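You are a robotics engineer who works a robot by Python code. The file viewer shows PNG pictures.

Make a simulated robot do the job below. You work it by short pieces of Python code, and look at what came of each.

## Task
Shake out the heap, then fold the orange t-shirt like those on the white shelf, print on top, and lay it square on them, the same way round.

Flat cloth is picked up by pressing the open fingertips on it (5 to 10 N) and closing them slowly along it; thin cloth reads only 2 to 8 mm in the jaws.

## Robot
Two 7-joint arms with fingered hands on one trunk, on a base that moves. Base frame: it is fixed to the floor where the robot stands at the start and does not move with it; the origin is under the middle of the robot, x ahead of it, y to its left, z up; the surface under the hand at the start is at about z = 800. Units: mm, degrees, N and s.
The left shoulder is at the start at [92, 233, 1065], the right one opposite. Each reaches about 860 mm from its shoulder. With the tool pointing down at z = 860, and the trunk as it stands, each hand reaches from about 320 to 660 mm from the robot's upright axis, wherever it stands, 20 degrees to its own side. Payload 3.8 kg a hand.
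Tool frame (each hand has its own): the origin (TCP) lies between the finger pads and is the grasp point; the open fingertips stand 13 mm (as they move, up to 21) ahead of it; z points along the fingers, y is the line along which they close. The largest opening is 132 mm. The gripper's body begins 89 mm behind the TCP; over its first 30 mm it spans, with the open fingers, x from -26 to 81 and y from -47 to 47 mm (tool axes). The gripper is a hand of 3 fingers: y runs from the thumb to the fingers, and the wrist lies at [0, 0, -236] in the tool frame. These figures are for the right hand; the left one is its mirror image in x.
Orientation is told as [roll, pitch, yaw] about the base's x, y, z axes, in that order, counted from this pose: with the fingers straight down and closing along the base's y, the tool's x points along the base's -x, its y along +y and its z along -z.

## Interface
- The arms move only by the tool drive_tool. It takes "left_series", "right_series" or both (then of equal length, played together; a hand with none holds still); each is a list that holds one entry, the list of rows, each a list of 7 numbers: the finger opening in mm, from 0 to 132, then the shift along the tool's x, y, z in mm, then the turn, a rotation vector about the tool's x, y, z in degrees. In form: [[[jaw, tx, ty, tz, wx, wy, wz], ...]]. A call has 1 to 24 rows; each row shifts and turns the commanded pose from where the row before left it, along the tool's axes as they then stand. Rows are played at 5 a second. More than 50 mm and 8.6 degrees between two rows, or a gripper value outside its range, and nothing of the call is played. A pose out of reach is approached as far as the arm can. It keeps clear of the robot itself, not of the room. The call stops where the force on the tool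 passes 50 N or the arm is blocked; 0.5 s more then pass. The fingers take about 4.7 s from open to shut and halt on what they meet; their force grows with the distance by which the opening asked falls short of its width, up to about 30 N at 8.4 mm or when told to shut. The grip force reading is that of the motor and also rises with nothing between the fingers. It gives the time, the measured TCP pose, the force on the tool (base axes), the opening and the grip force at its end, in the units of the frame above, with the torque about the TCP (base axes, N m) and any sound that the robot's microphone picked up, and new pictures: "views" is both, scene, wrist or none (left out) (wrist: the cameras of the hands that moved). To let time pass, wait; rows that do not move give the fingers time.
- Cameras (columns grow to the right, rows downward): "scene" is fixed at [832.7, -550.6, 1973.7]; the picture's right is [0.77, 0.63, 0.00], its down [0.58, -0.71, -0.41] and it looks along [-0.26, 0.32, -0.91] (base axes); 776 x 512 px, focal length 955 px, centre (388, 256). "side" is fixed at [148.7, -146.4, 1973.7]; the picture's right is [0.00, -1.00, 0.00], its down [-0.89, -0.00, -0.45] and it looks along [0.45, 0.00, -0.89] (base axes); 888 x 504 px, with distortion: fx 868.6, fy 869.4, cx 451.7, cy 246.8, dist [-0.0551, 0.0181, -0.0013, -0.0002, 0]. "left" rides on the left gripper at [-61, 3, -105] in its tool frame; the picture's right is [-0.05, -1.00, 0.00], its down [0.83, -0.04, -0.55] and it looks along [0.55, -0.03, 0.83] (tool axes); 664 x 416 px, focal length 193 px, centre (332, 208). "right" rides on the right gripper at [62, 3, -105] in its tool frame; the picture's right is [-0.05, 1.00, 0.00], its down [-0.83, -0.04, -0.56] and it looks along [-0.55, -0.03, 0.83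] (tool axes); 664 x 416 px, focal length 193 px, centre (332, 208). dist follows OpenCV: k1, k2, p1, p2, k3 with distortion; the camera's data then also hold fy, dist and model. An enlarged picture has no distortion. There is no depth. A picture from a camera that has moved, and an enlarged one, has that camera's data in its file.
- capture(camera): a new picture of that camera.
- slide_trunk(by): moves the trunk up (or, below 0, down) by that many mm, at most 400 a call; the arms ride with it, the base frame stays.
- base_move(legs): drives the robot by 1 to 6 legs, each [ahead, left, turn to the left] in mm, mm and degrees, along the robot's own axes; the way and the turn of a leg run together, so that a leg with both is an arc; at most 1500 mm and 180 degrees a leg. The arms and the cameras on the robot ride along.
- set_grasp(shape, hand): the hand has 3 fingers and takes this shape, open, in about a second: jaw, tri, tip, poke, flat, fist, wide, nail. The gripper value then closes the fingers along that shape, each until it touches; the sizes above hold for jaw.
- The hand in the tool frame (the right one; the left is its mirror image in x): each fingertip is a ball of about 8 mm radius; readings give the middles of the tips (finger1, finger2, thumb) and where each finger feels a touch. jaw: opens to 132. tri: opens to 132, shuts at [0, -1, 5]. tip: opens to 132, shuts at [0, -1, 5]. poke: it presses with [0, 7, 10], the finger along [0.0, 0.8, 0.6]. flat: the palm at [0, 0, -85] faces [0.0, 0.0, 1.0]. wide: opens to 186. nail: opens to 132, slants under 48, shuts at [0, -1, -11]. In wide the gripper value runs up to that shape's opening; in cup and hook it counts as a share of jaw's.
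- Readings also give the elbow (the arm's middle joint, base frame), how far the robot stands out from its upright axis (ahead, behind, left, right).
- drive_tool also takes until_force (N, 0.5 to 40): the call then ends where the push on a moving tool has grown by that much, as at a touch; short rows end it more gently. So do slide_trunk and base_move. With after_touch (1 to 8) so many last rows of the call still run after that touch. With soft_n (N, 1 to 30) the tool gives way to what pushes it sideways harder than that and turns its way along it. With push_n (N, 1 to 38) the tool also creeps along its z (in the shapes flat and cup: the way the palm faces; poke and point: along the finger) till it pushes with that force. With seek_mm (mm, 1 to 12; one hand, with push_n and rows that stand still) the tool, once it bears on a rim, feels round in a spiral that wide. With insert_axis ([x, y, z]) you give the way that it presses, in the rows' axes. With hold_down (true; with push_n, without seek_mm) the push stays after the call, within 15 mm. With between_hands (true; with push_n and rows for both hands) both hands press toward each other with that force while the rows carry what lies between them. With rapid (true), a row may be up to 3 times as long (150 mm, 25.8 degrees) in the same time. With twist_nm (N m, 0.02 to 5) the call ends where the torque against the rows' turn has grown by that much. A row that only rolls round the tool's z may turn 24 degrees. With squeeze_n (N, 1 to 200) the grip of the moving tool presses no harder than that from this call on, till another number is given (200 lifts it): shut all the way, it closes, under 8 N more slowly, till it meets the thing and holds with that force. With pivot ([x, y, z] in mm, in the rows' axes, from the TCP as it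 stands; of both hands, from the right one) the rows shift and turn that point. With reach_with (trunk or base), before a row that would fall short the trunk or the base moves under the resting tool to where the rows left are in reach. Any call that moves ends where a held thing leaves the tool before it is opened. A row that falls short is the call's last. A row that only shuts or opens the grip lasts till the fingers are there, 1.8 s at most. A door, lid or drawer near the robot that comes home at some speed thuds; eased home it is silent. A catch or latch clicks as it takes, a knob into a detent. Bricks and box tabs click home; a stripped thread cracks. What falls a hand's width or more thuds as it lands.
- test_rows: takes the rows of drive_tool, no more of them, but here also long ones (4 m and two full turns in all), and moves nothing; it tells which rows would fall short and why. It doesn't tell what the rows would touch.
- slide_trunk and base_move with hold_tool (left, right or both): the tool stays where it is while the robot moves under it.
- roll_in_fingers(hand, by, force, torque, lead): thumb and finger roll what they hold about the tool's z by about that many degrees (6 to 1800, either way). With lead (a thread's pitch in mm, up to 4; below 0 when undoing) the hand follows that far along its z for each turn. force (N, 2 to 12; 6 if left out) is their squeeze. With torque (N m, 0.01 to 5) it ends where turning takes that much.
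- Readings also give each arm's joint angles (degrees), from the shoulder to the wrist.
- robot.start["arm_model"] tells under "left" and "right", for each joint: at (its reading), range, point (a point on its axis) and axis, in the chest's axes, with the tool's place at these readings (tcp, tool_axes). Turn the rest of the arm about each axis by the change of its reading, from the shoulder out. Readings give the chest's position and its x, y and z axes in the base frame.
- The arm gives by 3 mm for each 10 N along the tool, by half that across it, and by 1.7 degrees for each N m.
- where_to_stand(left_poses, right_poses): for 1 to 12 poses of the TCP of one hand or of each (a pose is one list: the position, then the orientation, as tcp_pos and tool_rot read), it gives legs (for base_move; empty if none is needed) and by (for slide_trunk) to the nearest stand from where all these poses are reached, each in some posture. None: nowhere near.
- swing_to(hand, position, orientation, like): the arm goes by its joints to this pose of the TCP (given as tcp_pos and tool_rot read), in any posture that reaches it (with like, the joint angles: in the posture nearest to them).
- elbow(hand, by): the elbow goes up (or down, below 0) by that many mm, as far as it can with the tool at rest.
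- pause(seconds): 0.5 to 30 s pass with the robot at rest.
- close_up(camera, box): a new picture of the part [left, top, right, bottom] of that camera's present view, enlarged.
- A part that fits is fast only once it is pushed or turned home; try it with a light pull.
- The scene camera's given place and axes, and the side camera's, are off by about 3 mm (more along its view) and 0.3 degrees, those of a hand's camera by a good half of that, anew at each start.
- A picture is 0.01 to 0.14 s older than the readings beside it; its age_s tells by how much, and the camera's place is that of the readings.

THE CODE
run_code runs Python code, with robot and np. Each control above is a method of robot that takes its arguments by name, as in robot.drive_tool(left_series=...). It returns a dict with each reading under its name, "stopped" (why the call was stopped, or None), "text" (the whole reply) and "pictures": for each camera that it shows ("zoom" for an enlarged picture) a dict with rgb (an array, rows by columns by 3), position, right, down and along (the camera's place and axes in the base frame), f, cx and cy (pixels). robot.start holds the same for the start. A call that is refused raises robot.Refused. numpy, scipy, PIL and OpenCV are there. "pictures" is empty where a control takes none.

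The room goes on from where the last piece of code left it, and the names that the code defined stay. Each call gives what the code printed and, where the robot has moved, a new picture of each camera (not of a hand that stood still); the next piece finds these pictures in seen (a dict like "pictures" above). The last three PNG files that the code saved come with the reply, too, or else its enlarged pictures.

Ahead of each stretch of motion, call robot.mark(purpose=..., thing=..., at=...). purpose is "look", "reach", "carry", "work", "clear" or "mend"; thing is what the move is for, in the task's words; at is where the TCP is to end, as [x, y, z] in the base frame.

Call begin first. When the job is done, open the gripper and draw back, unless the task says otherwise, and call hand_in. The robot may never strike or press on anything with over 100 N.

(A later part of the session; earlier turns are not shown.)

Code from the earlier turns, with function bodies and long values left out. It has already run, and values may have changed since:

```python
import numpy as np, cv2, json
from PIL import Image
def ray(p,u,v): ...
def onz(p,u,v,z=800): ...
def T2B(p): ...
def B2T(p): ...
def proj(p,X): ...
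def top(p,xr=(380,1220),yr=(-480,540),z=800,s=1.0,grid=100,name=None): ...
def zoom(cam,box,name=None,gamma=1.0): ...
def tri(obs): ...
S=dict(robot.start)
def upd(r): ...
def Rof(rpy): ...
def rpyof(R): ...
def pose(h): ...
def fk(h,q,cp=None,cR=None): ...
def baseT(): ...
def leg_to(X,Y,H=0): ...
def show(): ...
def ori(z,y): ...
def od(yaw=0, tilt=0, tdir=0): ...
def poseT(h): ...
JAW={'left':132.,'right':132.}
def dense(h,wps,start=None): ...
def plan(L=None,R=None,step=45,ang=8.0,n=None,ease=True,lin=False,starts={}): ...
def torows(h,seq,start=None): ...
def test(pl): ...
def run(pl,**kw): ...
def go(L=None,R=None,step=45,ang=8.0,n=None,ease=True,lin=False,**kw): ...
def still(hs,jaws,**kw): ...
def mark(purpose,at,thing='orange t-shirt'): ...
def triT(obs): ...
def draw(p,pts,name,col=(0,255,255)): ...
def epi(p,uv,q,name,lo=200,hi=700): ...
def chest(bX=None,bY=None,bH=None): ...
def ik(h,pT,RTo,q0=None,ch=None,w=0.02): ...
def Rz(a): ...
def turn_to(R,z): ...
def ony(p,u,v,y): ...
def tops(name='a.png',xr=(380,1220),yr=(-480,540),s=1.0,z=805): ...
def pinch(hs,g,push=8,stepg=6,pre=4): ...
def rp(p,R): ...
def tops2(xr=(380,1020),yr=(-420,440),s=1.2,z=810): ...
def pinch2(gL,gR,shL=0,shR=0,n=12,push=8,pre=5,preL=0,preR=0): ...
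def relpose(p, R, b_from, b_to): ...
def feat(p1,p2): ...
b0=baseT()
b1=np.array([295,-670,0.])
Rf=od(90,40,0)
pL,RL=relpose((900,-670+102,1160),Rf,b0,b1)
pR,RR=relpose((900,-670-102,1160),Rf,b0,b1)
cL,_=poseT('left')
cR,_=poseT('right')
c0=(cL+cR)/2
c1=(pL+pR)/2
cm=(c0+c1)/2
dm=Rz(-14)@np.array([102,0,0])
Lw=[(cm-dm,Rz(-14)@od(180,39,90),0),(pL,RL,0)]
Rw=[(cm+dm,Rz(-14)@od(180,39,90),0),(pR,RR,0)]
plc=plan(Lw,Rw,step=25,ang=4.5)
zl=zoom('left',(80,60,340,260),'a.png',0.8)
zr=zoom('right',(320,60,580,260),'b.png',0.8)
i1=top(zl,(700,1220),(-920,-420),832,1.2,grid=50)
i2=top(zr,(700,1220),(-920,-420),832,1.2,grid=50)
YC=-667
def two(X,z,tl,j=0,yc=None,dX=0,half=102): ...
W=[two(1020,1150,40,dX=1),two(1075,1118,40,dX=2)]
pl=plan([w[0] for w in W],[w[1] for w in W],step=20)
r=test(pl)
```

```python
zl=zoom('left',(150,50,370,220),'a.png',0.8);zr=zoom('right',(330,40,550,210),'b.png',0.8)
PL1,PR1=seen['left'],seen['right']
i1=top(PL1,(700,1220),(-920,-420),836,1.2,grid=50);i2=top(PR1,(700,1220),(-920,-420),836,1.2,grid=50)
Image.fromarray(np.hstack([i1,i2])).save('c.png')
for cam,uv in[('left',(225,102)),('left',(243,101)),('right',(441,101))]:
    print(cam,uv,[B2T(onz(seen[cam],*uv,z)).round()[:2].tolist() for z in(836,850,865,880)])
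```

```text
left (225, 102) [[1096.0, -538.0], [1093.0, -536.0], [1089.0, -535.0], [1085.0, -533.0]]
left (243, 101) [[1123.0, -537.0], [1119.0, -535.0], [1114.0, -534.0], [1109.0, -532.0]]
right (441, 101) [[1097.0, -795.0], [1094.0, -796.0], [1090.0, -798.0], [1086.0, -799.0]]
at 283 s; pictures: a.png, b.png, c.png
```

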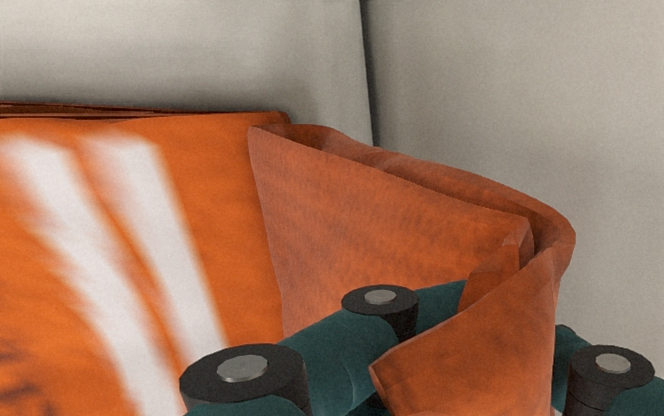

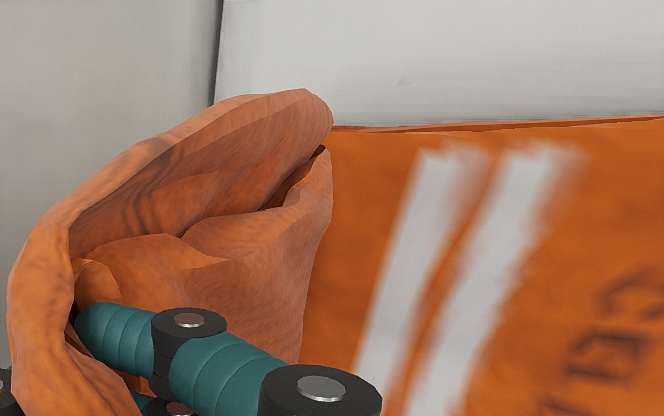

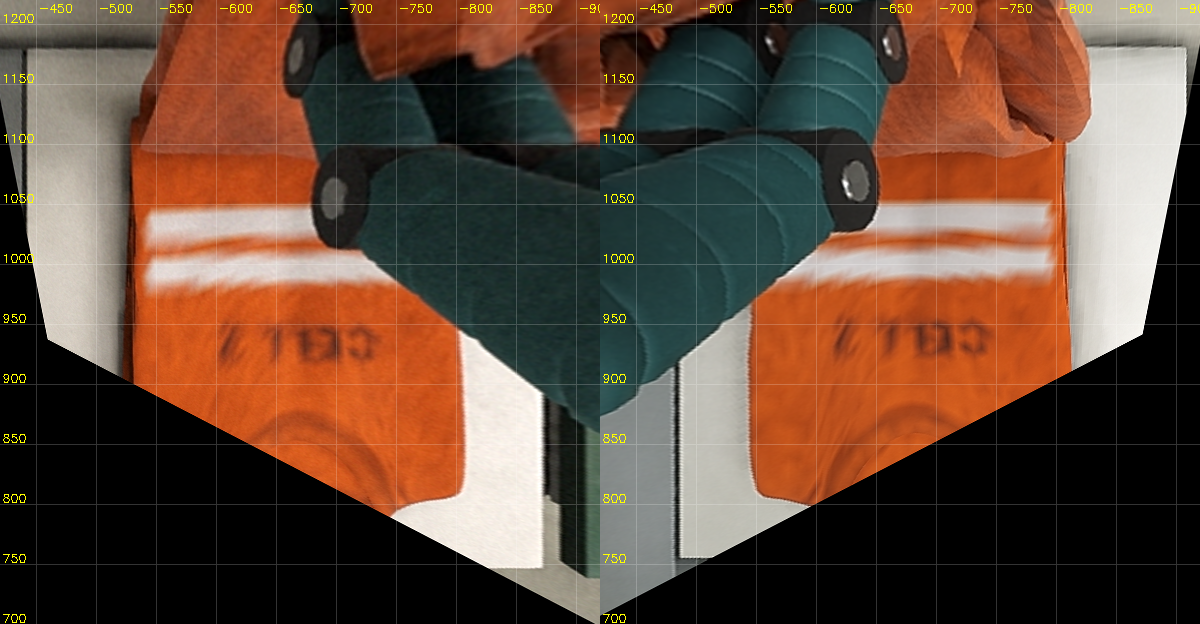

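```python
W=[two(1085,1092,40,dX=2,yc=-667),two(1066,1052,41,dX=2,yc=-667),two(998,985,45,dX=2,yc=-668),two(935,924,50,dX=1,yc=-670),two(890,888,53,dX=1,yc=-672)]
pl=plan([w[0] for w in W],[w[1] for w in W],step=17);r=test(pl)
assert 'every row is in reach' in r['text']
run(pl);show()
```

```text
20 rows: every row is in reach
left fingertips at the last pose, as now bent (base frame): [[579.0, -871.0, 879.0], [569.0, -893.0, 878.0], [585.0, -887.0, 896.0]]
right fingertips at the last pose, as now bent (base frame): [[490.0, -1080.0, 879.0], [500.0, -1058.0, 879.0], [501.0, -1072.0, 893.0]]
t 287.1 stopped None baseT [ 297.5 -669.3   -0.3] trunk [-356.0, 126.0] out [610.0, 280.0, 460.0, 460.0]
left T [ 887.5 -570.5  888.6] z [ 0.79  0.   -0.61] y [-0.61 -0.   -0.79] F [ 0.4 -1.1 -0.3] gap 12.9 gf 30.2 elb [ 671. -283. 1109.] q [118.7, 60.5, -89.9, 125.0, -142.2, 81.1, 102.1]
right T [ 890.3 -773.3  889.4] z [ 0.8  0.  -0.6] y [-0.6  0.  -0.8] F [0.4 0.3 0.1] gap 7.5 gf 30.4 elb [  668. -1069.  1071.] q [109.7, 60.0, -79.3, 124.7, -144.9, 84.7, 95.6]
at 287 s; pictures: scene, right, left, side
```

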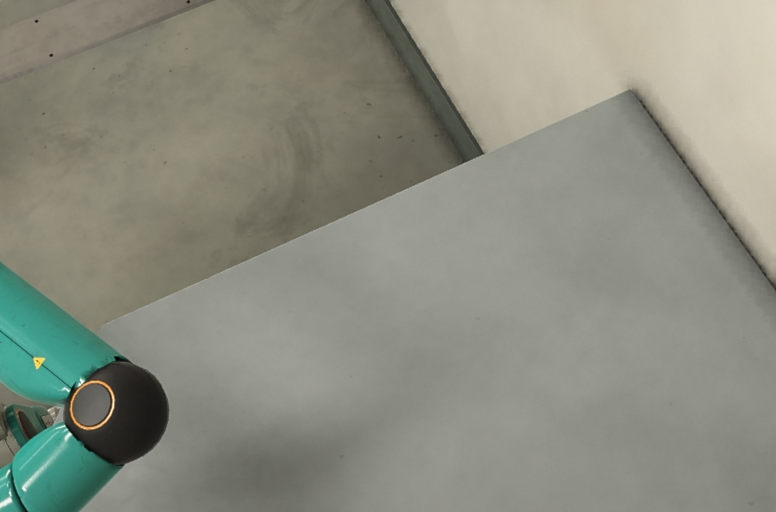

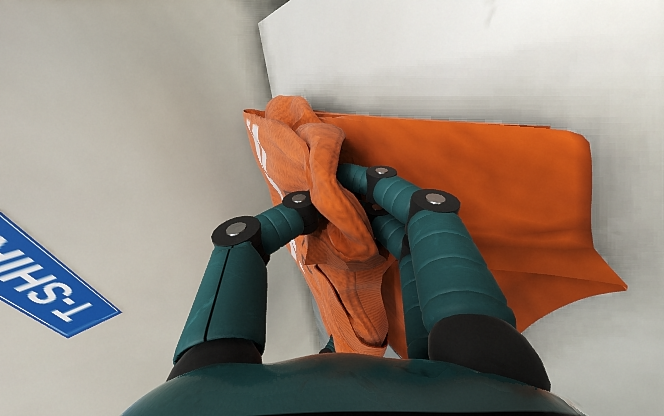

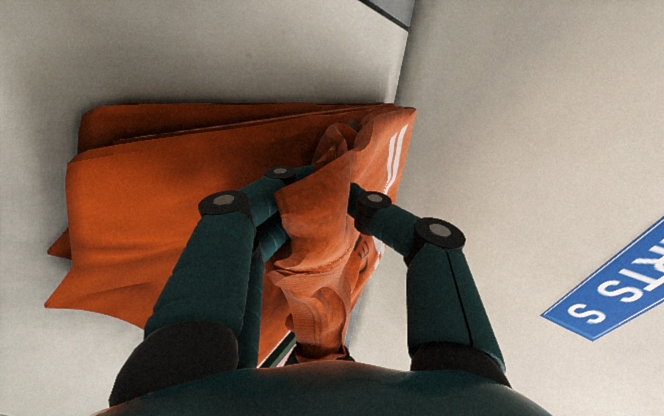

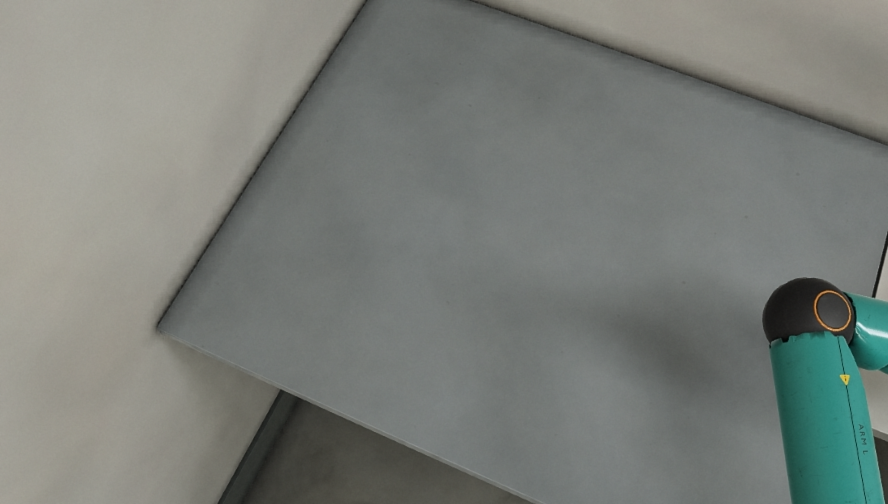

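```python
zl=zoom('left',(300,80,440,180),'a.png',0.7);zr=zoom('right',(225,75,365,175),'b.png',0.8)
PL2,PR2=seen['left'],seen['right']
for cam,uv in[('left',(415,108)),('left',(393,104)),('right',(243,110))]:
    print(cam,uv,[(z,B2T(onz(seen[cam],*uv,z)).round()[:2].tolist()) for z in(810,820,836,850,865,880)])
print(B2T(PL2['position']),B2T(PR2['position']))
# pile's back corners projected
for cam,pt in[('left',(1122,-532,830)),('left',(1122,-532,815)),('right',(1125,-803,830)),('right',(1125,-803,815))]:
    print(cam,pt,np.round(proj(seen[cam],T2B(pt))))
```

```text
left (415, 108) [(810, [1284.0, -549.0]), (820, [1250.0, -546.0]), (836, [1195.0, -542.0]), (850, [1147.0, -537.0]), (865, [1096.0, -533.0]), (880, [1044.0, -529.0])]
left (393, 104) [(810, [1156.0, -536.0]), (820, [1131.0, -534.0]), (836, [1090.0, -531.0]), (850, [1055.0, -528.0]), (865, [1018.0, -525.0]), (880, [980.0, -522.0])]
right (243, 110) [(810, [1356.0, -783.0]), (820, [1317.0, -787.0]), (836, [1254.0, -793.0]), (850, [1199.0, -798.0]), (865, [1140.0, -803.0]), (880, [1081.0, -809.0])]
[ 802.05 -507.54  950.7 ] [ 804.94 -834.56  950.  ]
left (1122, -532, 830) [397. 103.]
left (1122, -532, 815) [388. 102.]
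right (1125, -803, 830) [269. 108.]
right (1125, -803, 815) [278. 107.]
at 291 s; pictures: a.png, b.png
```

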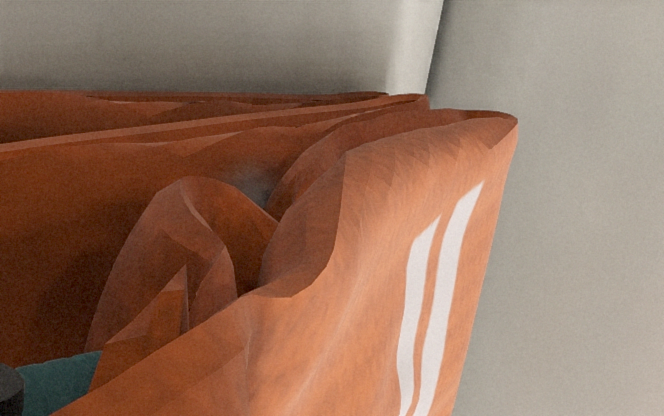

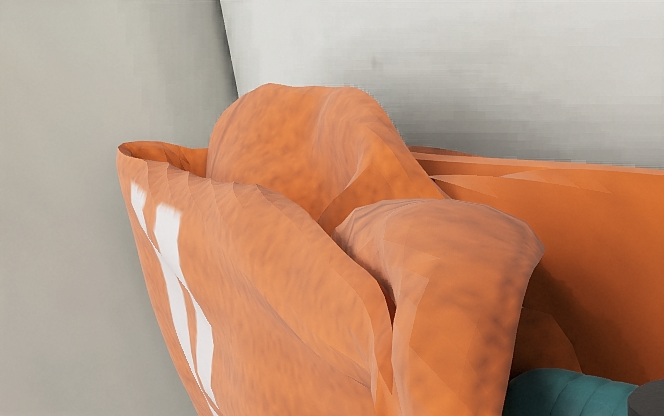

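```python
W=[two(861,864,55,dX=0,yc=-673)]
pl=plan([w[0] for w in W],[w[1] for w in W],step=10);r=test(pl)
assert 'every row is in reach' in r['text']
run(pl);show()
zl=zoom('left',(300,80,440,180),'a.png',0.7);zr=zoom('right',(215,75,355,175),'b.png',0.8)
```

```text
5 rows: every row is in reach
left fingertips at the last pose, as now bent (base frame): [[555.0, -861.0, 854.0], [546.0, -883.0, 854.0], [560.0, -876.0, 872.0]]
right fingertips at the last pose, as now bent (base frame): [[463.0, -1070.0, 854.0], [473.0, -1048.0, 855.0], [474.0, -1061.0, 868.0]]
t 295.3 stopped None baseT [ 297.5 -669.3   -0.3] trunk [-356.0, 126.0] out [580.0, 280.0, 460.0, 470.0]
left T [ 861.2 -571.4  864.5] z [ 0.82 -0.   -0.58] y [-0.58  0.   -0.82] F [ 0.8 -0.7  0.1] gap 12.9 gf 29.9 elb [ 675. -286. 1091.] q [115.2, 58.9, -92.7, 130.3, -150.3, 85.7, 108.2]
right T [ 861.  -775.4  863.2] z [ 0.82  0.   -0.58] y [-0.58 -0.   -0.82] F [0.5 0.2 0. ] gap 7.5 gf 29.8 elb [  666. -1070.  1052.] q [105.5, 59.2, -81.7, 130.3, -152.3, 88.8, 100.3]
at 296 s; pictures: scene, right, left, side, a.png, b.png
```

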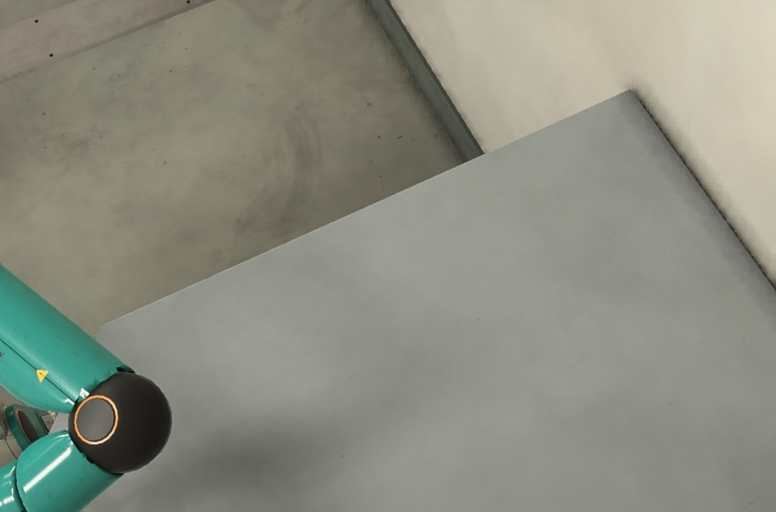

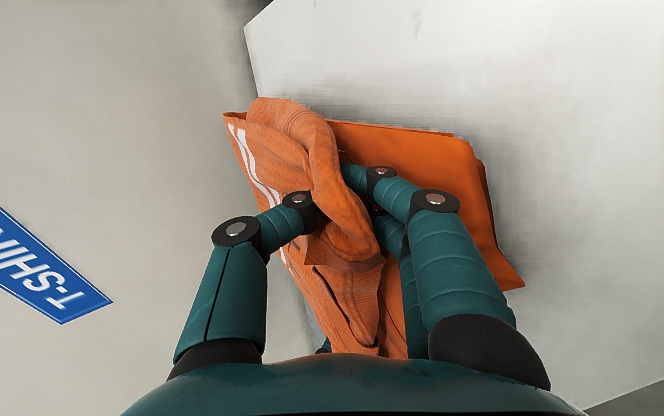

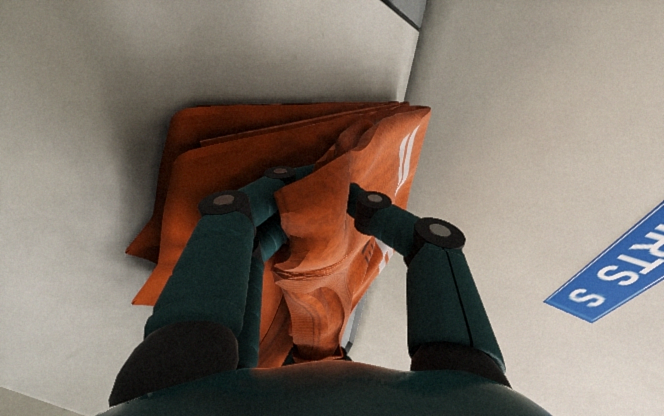

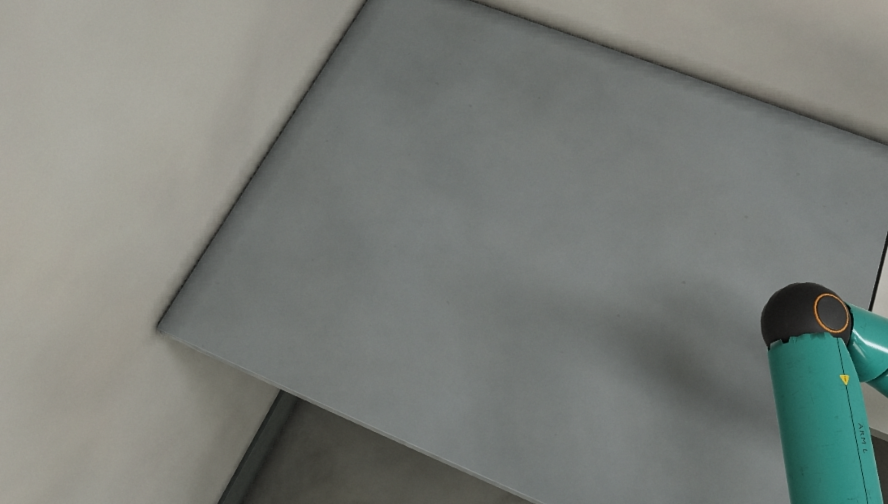

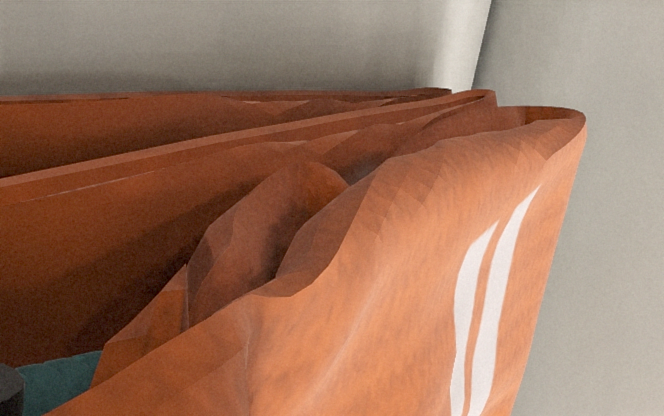

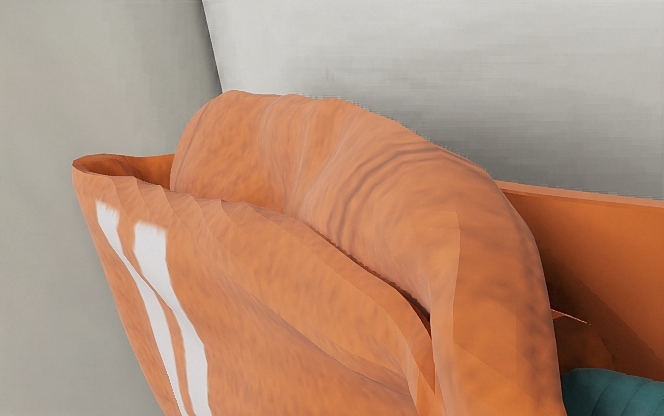

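```python
show()
PL3,PR3=seen['left'],seen['right']
print('left corner',triT([(PL2,415,108),(PL3,430,108)]))
print('right corner',triT([(PR2,243,110),(PR3,223,113)]))
for cam,uv in[('left',(430,108)),('left',(409,103)),('right',(223,113))]:
    print(cam,uv,[(z,B2T(onz(seen[cam],*uv,z)).round()[:2].tolist()) for z in(820,830,840,850,860,870)])
print(S['left_fingertips'],S['right_fingertips'])
```

```text
t 295.3 stopped None baseT [ 297.5 -669.3   -0.3] trunk [-356.0, 126.0] out [580.0, 280.0, 460.0, 470.0]
left T [ 861.2 -571.4  864.5] z [ 0.82 -0.   -0.58] y [-0.58  0.   -0.82] F [ 0.8 -0.7  0.1] gap 12.9 gf 29.9 elb [ 675. -286. 1091.] q [115.2, 58.9, -92.7, 130.3, -150.3, 85.7, 108.2]
right T [ 861.  -775.4  863.2] z [ 0.82  0.   -0.58] y [-0.58 -0.   -0.82] F [0.5 0.2 0. ] gap 7.5 gf 29.8 elb [  666. -1070.  1052.] q [105.5, 59.2, -81.7, 130.3, -152.3, 88.8, 100.3]
left corner (array([1109., -535.,  861.]), array([1., 1.]))
right corner (array([1091., -807.,  877.]), array([1.1, 1.1]))
left (430, 108) [(820, [1333.0, -555.0]), (830, [1279.0, -550.0]), (840, [1224.0, -546.0]), (850, [1170.0, -541.0]), (860, [1115.0, -537.0]), (870, [1061.0, -532.0])]
left (409, 103) [(820, [1145.0, -535.0]), (830, [1109.0, -533.0]), (840, [1073.0, -530.0]), (850, [1037.0, -527.0]), (860, [1001.0, -525.0]), (870, [964.0, -522.0])]
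right (223, 113) [(820, [1496.0, -767.0]), (830, [1425.0, -773.0]), (840, [1354.0, -780.0]), (850, [1283.0, -787.0]), (860, [1213.0, -794.0]), (870, [1142.0, -801.0])]
[[-12.8, 9.8, 3.1], [12.9, 9.9, 4.0], [-0.6, -11.0, 2.5]] [[11.5, 8.6, 3.0], [-11.7, 8.5, 3.7], [-0.5, -6.0, 1.6]]
at 296 s; pictures: none, as the robot has not moved
```

```python
mark('clear',(760,-673,930))
n=9
a={}
for h,g0 in(('left',13),('right',8)):
    js=np.linspace(g0+4,58,n);prev=g0;rows=[]
    for j in js:
        rows.append([float(j),0,-(j-prev)/2*0.9,0,0,0,0]);prev=j
    a[h+'_series']=[rows];JAW[h]=58.
r=upd(robot.drive_tool(**a));print(r['stopped']);show()
for h in('left','right'):
    p,R=poseT(h);print(h,[(p+R@np.array(t)).round().tolist() for t in S[h+'_fingertips']])
```

```text
None
t 297.9 stopped None baseT [ 297.5 -669.4   -0.3] trunk [-356.0, 126.0] out [620.0, 280.0, 460.0, 470.0]
left T [ 872.9 -570.7  880.8] z [ 0.82 -0.01 -0.57] y [-0.57 -0.   -0.82] F [ 0.3 -1.1 -0.1] gap 56.4 gf 0.0 elb [ 673. -284. 1104.] q [118.1, 60.0, -92.6, 128.9, -147.8, 83.8, 106.9]
right T [ 874.4 -775.5  881.9] z [ 0.82  0.   -0.58] y [-0.58 -0.   -0.82] F [0.1 0.2 0.1] gap 57.3 gf 0.1 elb [  666. -1070.  1065.] q [108.4, 60.1, -80.6, 128.5, -148.7, 87.3, 98.3]
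left [[857.0, -559.0, 848.0], [857.0, -583.0, 849.0], [898.0, -571.0, 910.0]]
right [[858.0, -788.0, 848.0], [858.0, -763.0, 848.0], [900.0, -775.0, 910.0]]
at 298 s; pictures: scene, right, left, side
```

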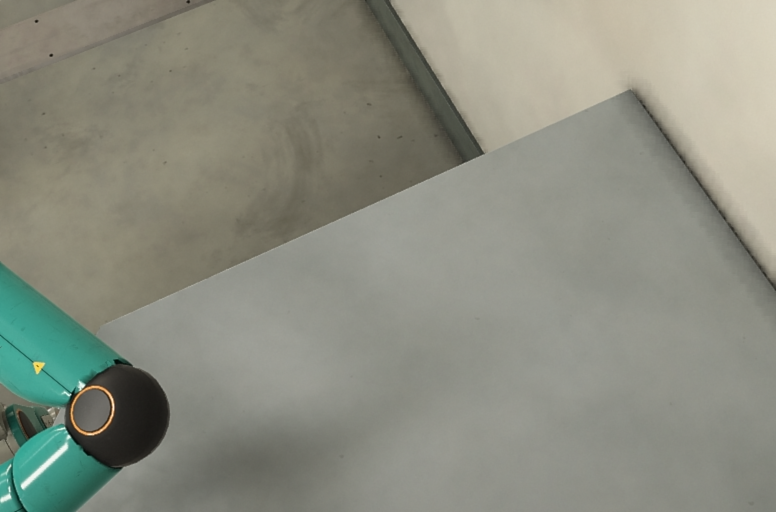

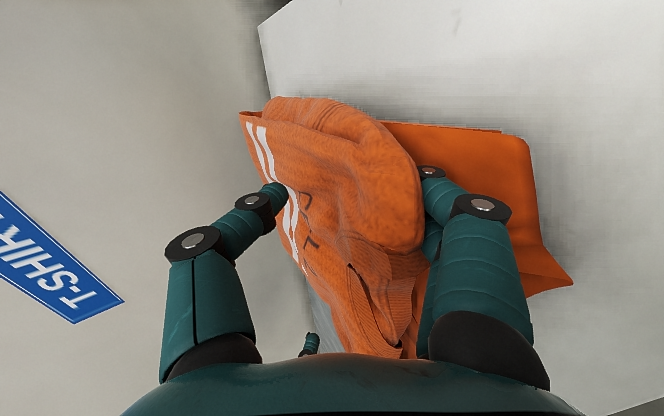

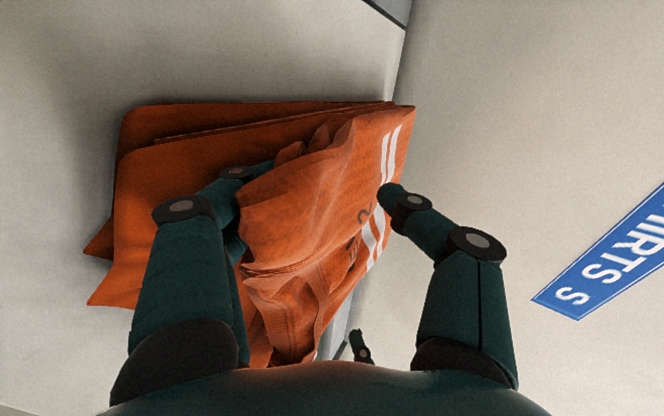

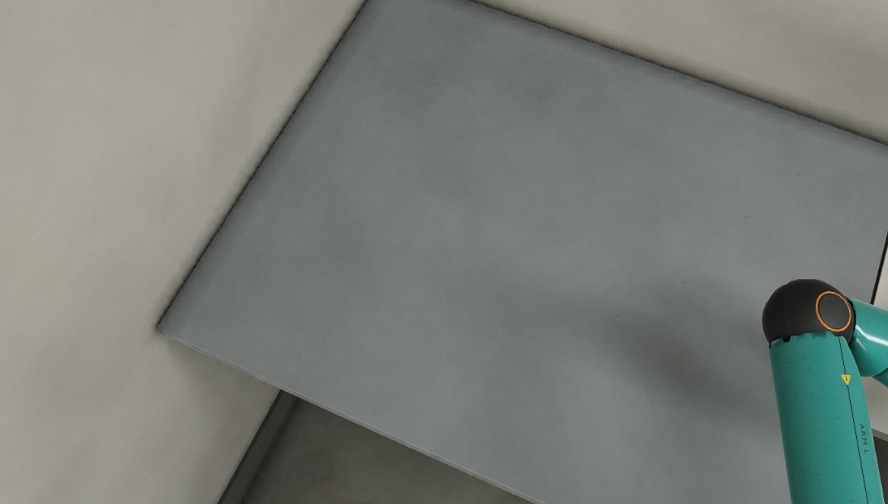

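```python
def tipw(X,z,tl,j,half=102,yc=-673):
    R=od(90,tl,0);off=R@np.array([0,j/2+8,6])
    return ((X-off[0],yc+half,z-off[2]),R,j),((X-off[0],yc-half,z-off[2]),R,j)
W=[tipw(805,848,52,60),tipw(765,850,43,62,half=105),two(790,935,34,66,yc=-673,half=110),two(830,1060,22,70,yc=-673,half=120)]
for h,i in(('left',0),('right',1)):
    q=None
    for w in W:
        q,e,ae,el=ik(h,np.array(w[i][0],float),w[i][1],q);print(h,np.round(w[i][0]),q.round(),round(e,1),round(ae,1),el.round())
pl=plan([w[0] for w in W],[w[1] for w in W],step=18,ang=4);r=test(pl)
```

```text
left [ 824. -571.  882.] [ 125.   60.  -98.  137. -142.   87.  114.] 0.0 0.0 [ 671. -293. 1133.]
left [ 789. -568.  881.] [ 129.   62.  -96.  139. -129.   84.  113.] 0.0 0.0 [ 662. -288. 1153.]
left [ 790 -563  935] [ 134.   67.  -88.  133. -107.   82.   98.] 0.0 0.0 [ 640. -269. 1182.]
left [ 830 -553 1060] [143.  66. -80. 104. -81.  92.  70.] 0.0 0.0 [ 628. -283. 1220.]
right [ 824. -775.  882.] [ 118.   61.  -90.  137. -143.   90.  109.] 0.0 0.0 [  668. -1062.  1105.]
right [ 789. -778.  881.] [ 124.   63.  -91.  139. -129.   86.  110.] 0.0 0.0 [  660. -1064.  1135.]
right [ 790 -783  935] [ 131.   68.  -84.  133. -107.   83.   97.] 0.0 0.0 [  638. -1079.  1172.]
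right [ 830 -793 1060] [142.  66. -78. 104. -81.  92.  70.] 0.0 0.0 [  627. -1062.  1216.]
17 rows: every row is in reach
left fingertips at the last pose, as now bent (base frame): [[508.0, -821.0, 1041.0], [497.0, -842.0, 1042.0], [565.0, -859.0, 1071.0]]
right fingertips at the last pose, as now bent (base frame): [[399.0, -1060.0, 1040.0], [408.0, -1039.0, 1040.0], [466.0, -1078.0, 1070.0]]
at 298 s; pictures: scene, side
```

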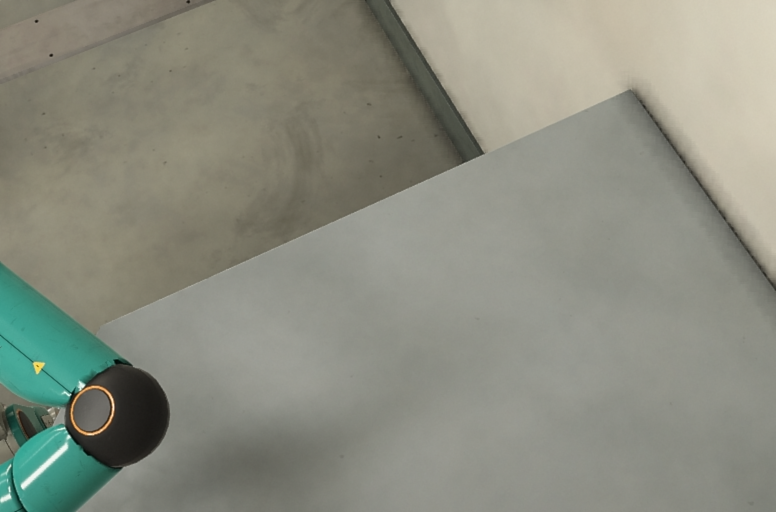

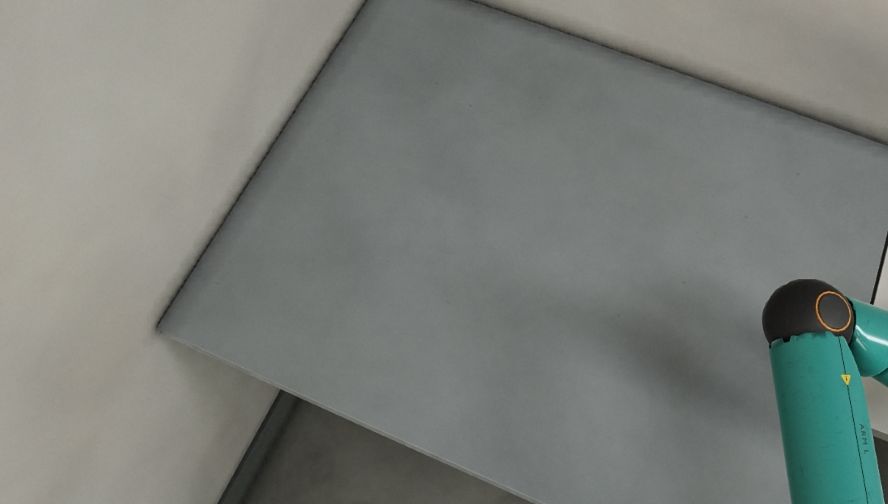

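```python
pl=plan([w[0] for w in W[:2]],[w[1] for w in W[:2]],step=13,ang=3)
run(pl);show()
```

```text
t 300.1 stopped None baseT [ 297.5 -669.3   -0.3] trunk [-356.0, 126.0] out [540.0, 280.0, 460.0, 470.0]
left T [ 789.3 -568.2  881.8] z [ 0.68  0.   -0.73] y [-0.73  0.   -0.68] F [-0.2 -0.6  0.1] gap 60.9 gf 0.1 elb [ 667. -280. 1122.] q [121.1, 61.8, -87.1, 139.1, -129.2, 89.4, 108.6]
right T [ 789.4 -778.1  880.4] z [ 0.68  0.   -0.73] y [-0.73  0.   -0.68] F [-0.1  0.4  0.1] gap 60.9 gf 0.1 elb [  664. -1075.  1077.] q [110.1, 61.6, -75.4, 139.6, -131.9, 95.0, 102.5]
at 300 s; pictures: scene, right, left, side
```

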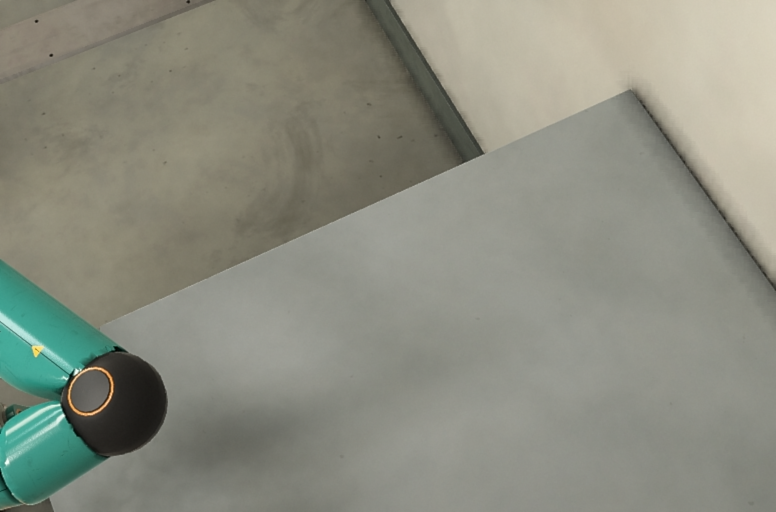

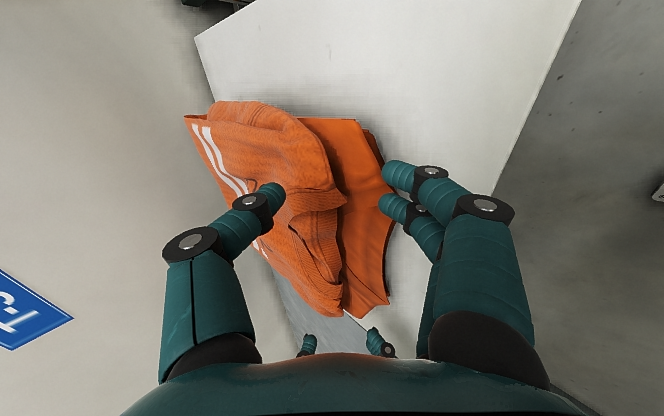

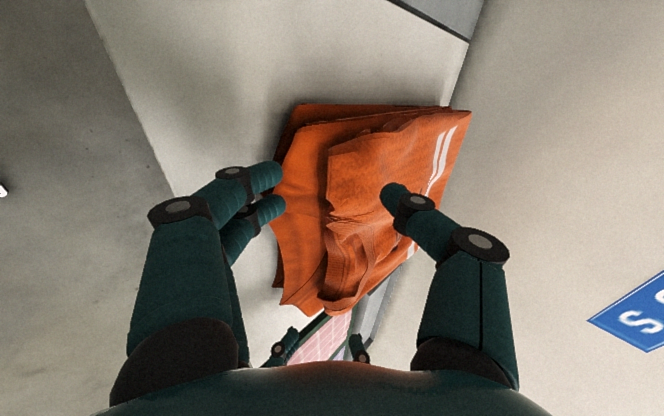

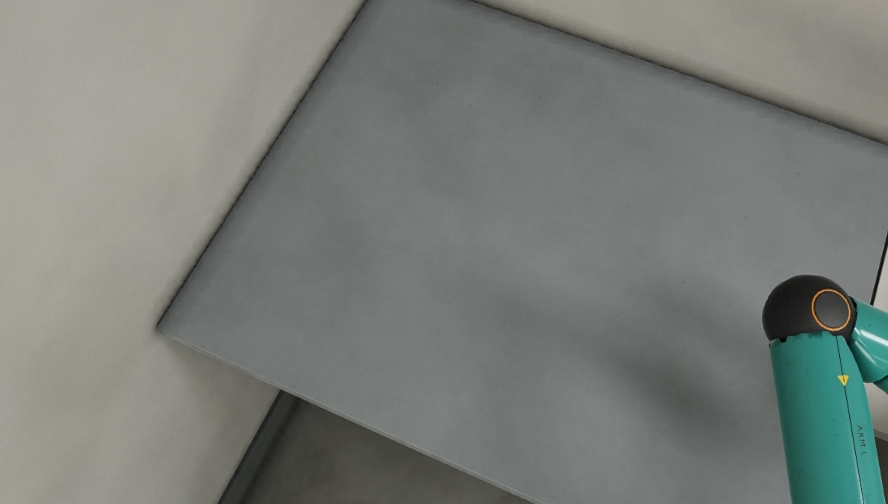

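```python
PL4,PR4=seen['left'],seen['right']
ZL4=zoom('left',(230,90,490,330),'a.png',0.7);ZR4=zoom('right',(170,90,430,330),'b.png',0.8)
mark('clear',(850,-673,1060))
W2=[two(795,940,34,66,yc=-673,half=112),two(850,1060,20,70,yc=-673,half=125)]
pl=plan([w[0] for w in W2],[w[1] for w in W2],step=30,ang=5);r=test(pl)
assert 'every row is in reach' in r['text']
run(pl);show()
```

```text
8 rows: every row is in reach
left fingertips at the last pose, as now bent (base frame): [[526.0, -822.0, 1042.0], [516.0, -844.0, 1042.0], [587.0, -863.0, 1069.0]]
right fingertips at the last pose, as now bent (base frame): [[414.0, -1072.0, 1043.0], [424.0, -1051.0, 1042.0], [485.0, -1091.0, 1070.0]]
t 302.2 stopped None baseT [ 297.5 -669.3   -0.3] trunk [-356.0, 126.0] out [610.0, 280.0, 450.0, 450.0]
left T [ 849.9 -548.1 1059.3] z [ 0.34 -0.   -0.94] y [-0.94  0.   -0.34] F [-0.2 -0.6  0.2] gap 69.0 gf 0.0 elb [ 643. -289. 1201.] q [137.0, 63.5, -73.6, 98.5, -82.9, 95.5, 66.3]
right T [ 849.7 -797.9 1060.4] z [ 0.34  0.   -0.94] y [-0.94 -0.   -0.34] F [0.1 0.5 0.1] gap 69.3 gf 0.0 elb [  656. -1052.  1171.] q [128.9, 61.3, -61.5, 98.3, -88.0, 102.5, 66.0]
at 302 s; pictures: scene, right, left, side, a.png, b.png
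```

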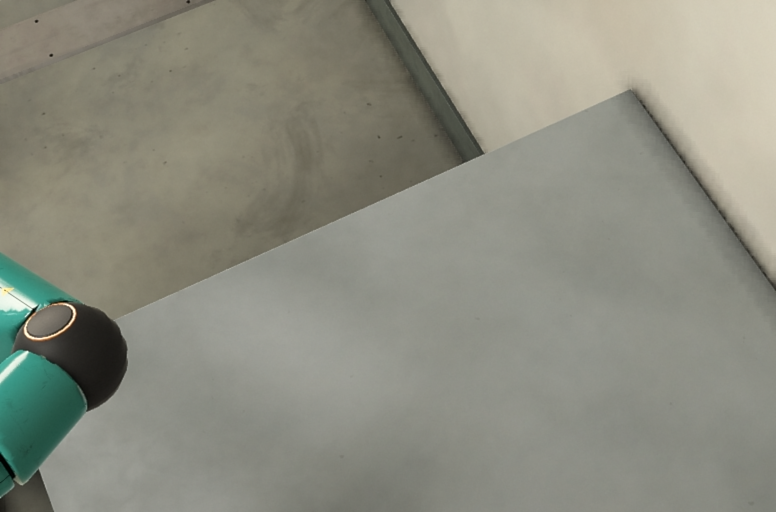

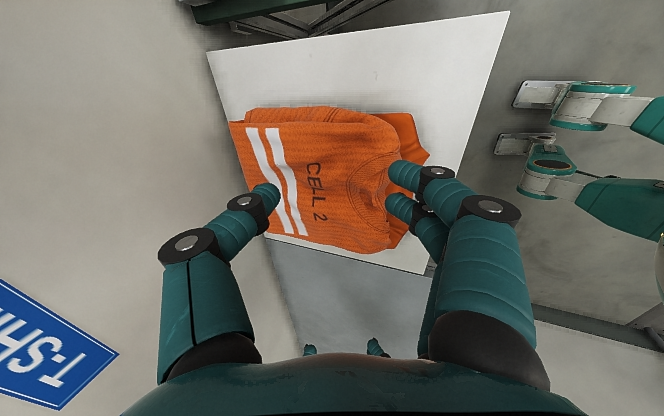

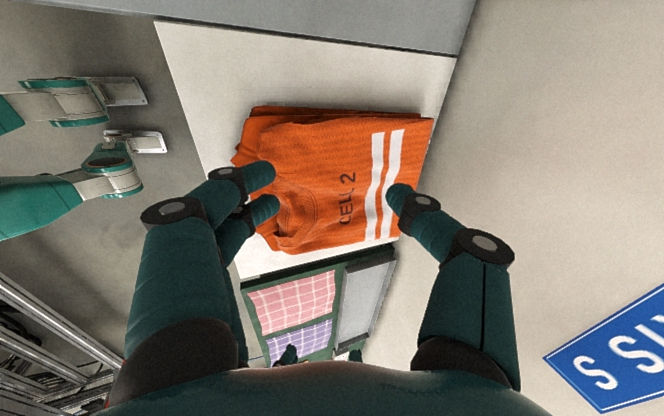

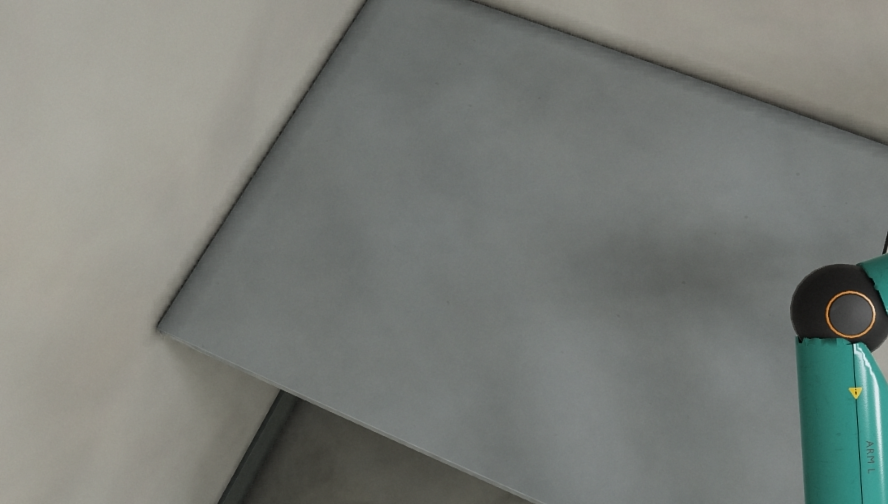

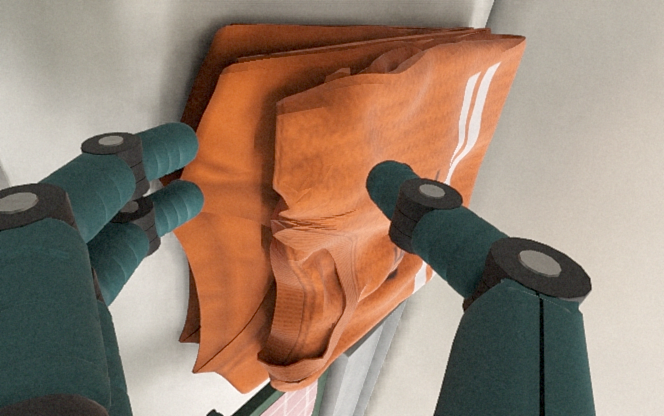

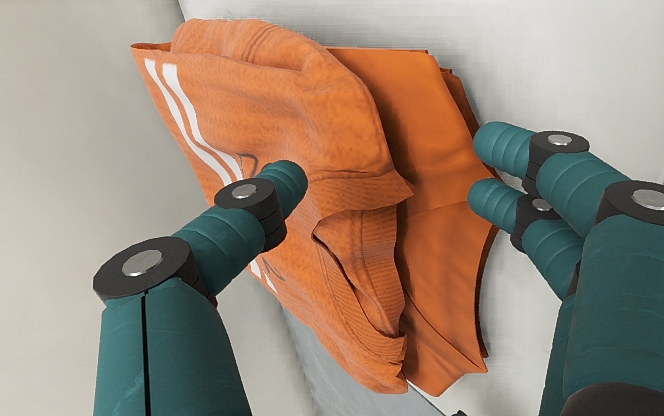

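```python
PL5,PR5=seen['left'],seen['right']
ZL5=zoom('left',(205,95,455,265),'a.png',0.8);ZR5=zoom('right',(205,95,455,265),'b.png',0.8)
i1=top(ZL5,(700,1220),(-920,-420),862,1.2,grid=50);i2=top(ZR5,(700,1220),(-920,-420),862,1.2,grid=50)
Image.fromarray(np.hstack([i1,i2])).save('c.png')
```

```text
at 302 s; pictures: a.png, b.png, c.png
```

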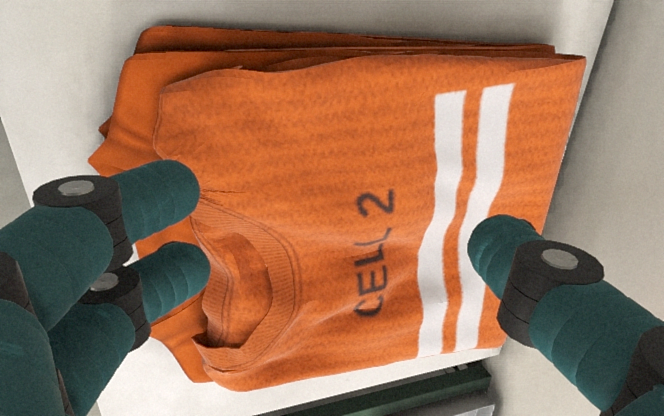

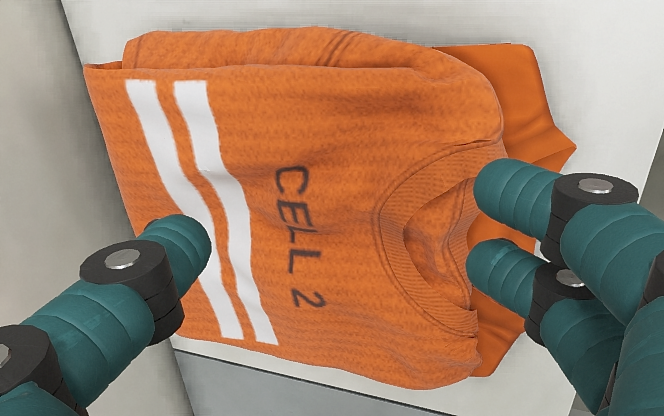

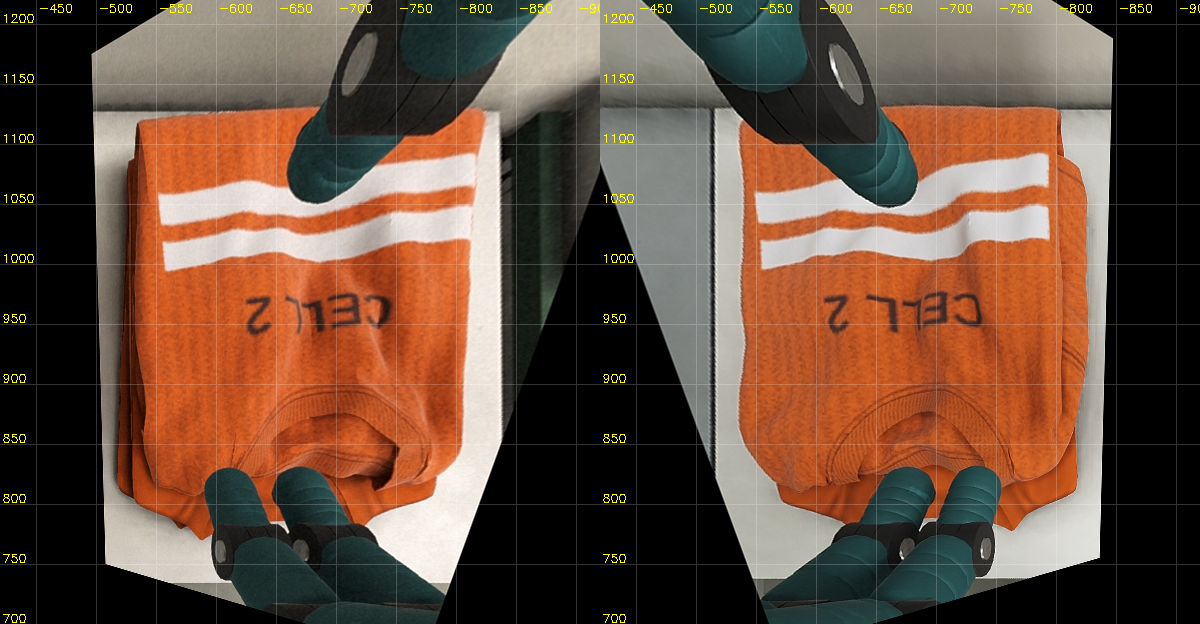

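```python
print('stripe corners')
for nm,l,r_ in[('far-left',(514,84),(222,338)),('near-left',(436,94),(278,344)),('far-right',(476,349),(125,80)),('near-right',(417,358),(205,81)),('2',(391,190),(322,308)),('C',(360,313),(303,168)),('collar front',(301,283),(374,218))]:
    print(nm,triT([(ZL5,*l),(ZR5,*r_)]))
# left collar region from two views of the left cam, right from two of the right cam
print('L shoulder corner',triT([(ZL5,161,91),(ZL4,277,100)]))
print('L crease corner',triT([(ZL5,585,56),(ZL4,525,38)]))
print('R crease corner',triT([(ZR5,84,65),(ZR4,131,46)]))
print('R collar tip',triT([(ZL5,192,337),(ZR4,415,193)]),triT([(ZL4,258,357),(ZR4,415,193)]))
print('L collar tip',triT([(ZR5,481,335),(ZR4,407,337)]),triT([(ZL4,272,222),(ZR4,407,337)]))
print('pile R tip',triT([(ZR5,577,147),(ZL4,192,372)]),'pile L tip',triT([(ZL5,88,160),(ZR4,488,371)]))
print('pile R shoulder',triT([(ZR5,530,46),(ZR4,433,55)]),'pile L shoulder',triT([(ZL5,129,58),(ZL4,224,68)]))
zoom('left',(235,140,335,260),'a.png',0.7);zoom('right',(330,105,430,260),'b.png',0.8)
xr,yr,s=(760,1160),(-860,-500),1.5
def g(p,z):
    im=top(p,xr,yr,z,s,grid=0).astype(np.float32);m=(im[...,0]>im[...,1]*0.95)
    v=np.log(im.mean(2)+5);v=cv2.GaussianBlur(v,(0,0),1.0)-cv2.GaussianBlur(v,(0,0),7);return v,m
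zs=np.arange(822,905,2.);C=[]
for z in zs:
    a,ma=g(ZL5,z);b,mb=g(ZR5,z);m=cv2.erode((ma&mb).astype(np.uint8),np.ones((9,9)))
    f=lambda x:cv2.GaussianBlur(x*m,(0,0),12)
    C.append(f(a*b)/np.sqrt(f(a*a)*f(b*b)+1e-9))
C=np.array(C);H=zs[C.argmax(0)];Q=C.max(0)
print('Y:',list(range(-550,-800,-30)))
for X in range(1110,810,-25):
    print(X,[f"{H[int((xr[1]-X)*s),int((yr[1]-Y)*s)]:.0f}({Q[int((xr[1]-X)*s),int((yr[1]-Y)*s)]:.1f})" for Y in range(-550,-800,-30)])
```

```text
stripe corners
far-left (array([1056., -551.,  866.]), array([0.4, 0.4]))
near-left (array([ 995., -557.,  863.]), array([0.2, 0.2]))
far-right (array([1074., -797.,  881.]), array([0.8, 0.8]))
near-right (array([1011., -797.,  876.]), array([0.4, 0.4]))
2 (array([ 951., -617.,  876.]), array([9.9, 9.9]))
C (array([ 951., -737.,  865.]), array([0.8, 0.8]))
collar front (array([ 900., -700.,  858.]), array([0.3, 0.3]))
L shoulder corner (array([ 817., -551.,  847.]), array([2.4, 2.4]))
L crease corner (array([1121., -536.,  858.]), array([1.3, 1.3]))
R crease corner (array([1114., -804.,  874.]), array([1.3, 1.3]))
R collar tip (array([ 811., -748.,  842.]), array([1.6, 1.6])) (array([ 811., -746.,  842.]), array([1.4, 1.4]))
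L collar tip (array([ 819., -600.,  839.]), array([7.3, 7.3])) (array([ 818., -619.,  844.]), array([1.4, 1.4]))
pile R tip (array([ 771., -749.,  818.]), array([1.8, 1.8])) pile L tip (array([ 764., -602.,  817.]), array([0.9, 0.9]))
pile R shoulder (array([ 812., -811.,  825.]), array([0., 0.])) pile L shoulder (array([ 802., -538.,  829.]), array([0.7, 0.7]))
Y: [-550, -580, -610, -640, -670, -700, -730, -760, -790]
1110 ['894(0.2)', '904(0.1)', '848(0.2)', '850(0.4)', '870(0.7)', '864(0.3)', '846(0.3)', '900(0.1)', '882(0.2)']
1085 ['904(0.4)', '854(0.2)', '832(0.3)', '840(0.7)', '838(0.8)', '872(0.4)', '872(0.6)', '868(0.5)', '874(0.4)']
1060 ['880(0.4)', '866(0.9)', '868(0.8)', '852(0.8)', '872(0.8)', '882(0.8)', '878(0.9)', '880(1.0)', '878(0.7)']
1035 ['864(0.7)', '868(0.9)', '868(0.9)', '864(0.8)', '854(0.8)', '862(0.9)', '874(0.7)', '876(0.9)', '876(0.7)']
1010 ['864(0.6)', '870(0.9)', '870(0.8)', '872(0.8)', '858(0.8)', '862(0.9)', '870(0.4)', '876(0.9)', '876(0.7)']
985 ['890(0.6)', '870(0.8)', '874(0.7)', '876(0.7)', '864(0.4)', '868(0.6)', '848(0.6)', '894(0.6)', '844(0.4)']
960 ['880(0.5)', '852(0.3)', '876(0.7)', '876(0.8)', '900(0.4)', '870(0.6)', '846(0.6)', '866(0.4)', '900(0.5)']
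935 ['880(0.5)', '848(0.5)', '874(0.6)', '876(0.7)', '878(0.8)', '872(0.6)', '866(0.4)', '830(0.4)', '876(0.5)']
910 ['900(0.5)', '866(0.5)', '850(0.4)', '872(0.3)', '878(0.3)', '888(0.2)', '870(0.3)', '862(0.5)', '874(0.6)']
885 ['896(0.7)', '850(0.3)', '900(0.3)', '872(0.2)', '864(0.6)', '870(0.5)', '872(0.3)', '876(0.2)', '904(0.7)']
860 ['894(0.6)', '840(0.4)', '874(0.4)', '858(0.3)', '862(0.3)', '870(0.6)', '876(0.4)', '876(0.4)', '870(0.3)']
835 ['896(0.6)', '850(0.1)', '840(0.2)', '842(0.3)', '852(0.5)', '834(0.2)', '842(0.2)', '870(0.2)', '902(0.3)']
at 302 s; pictures: a.png, b.png
```

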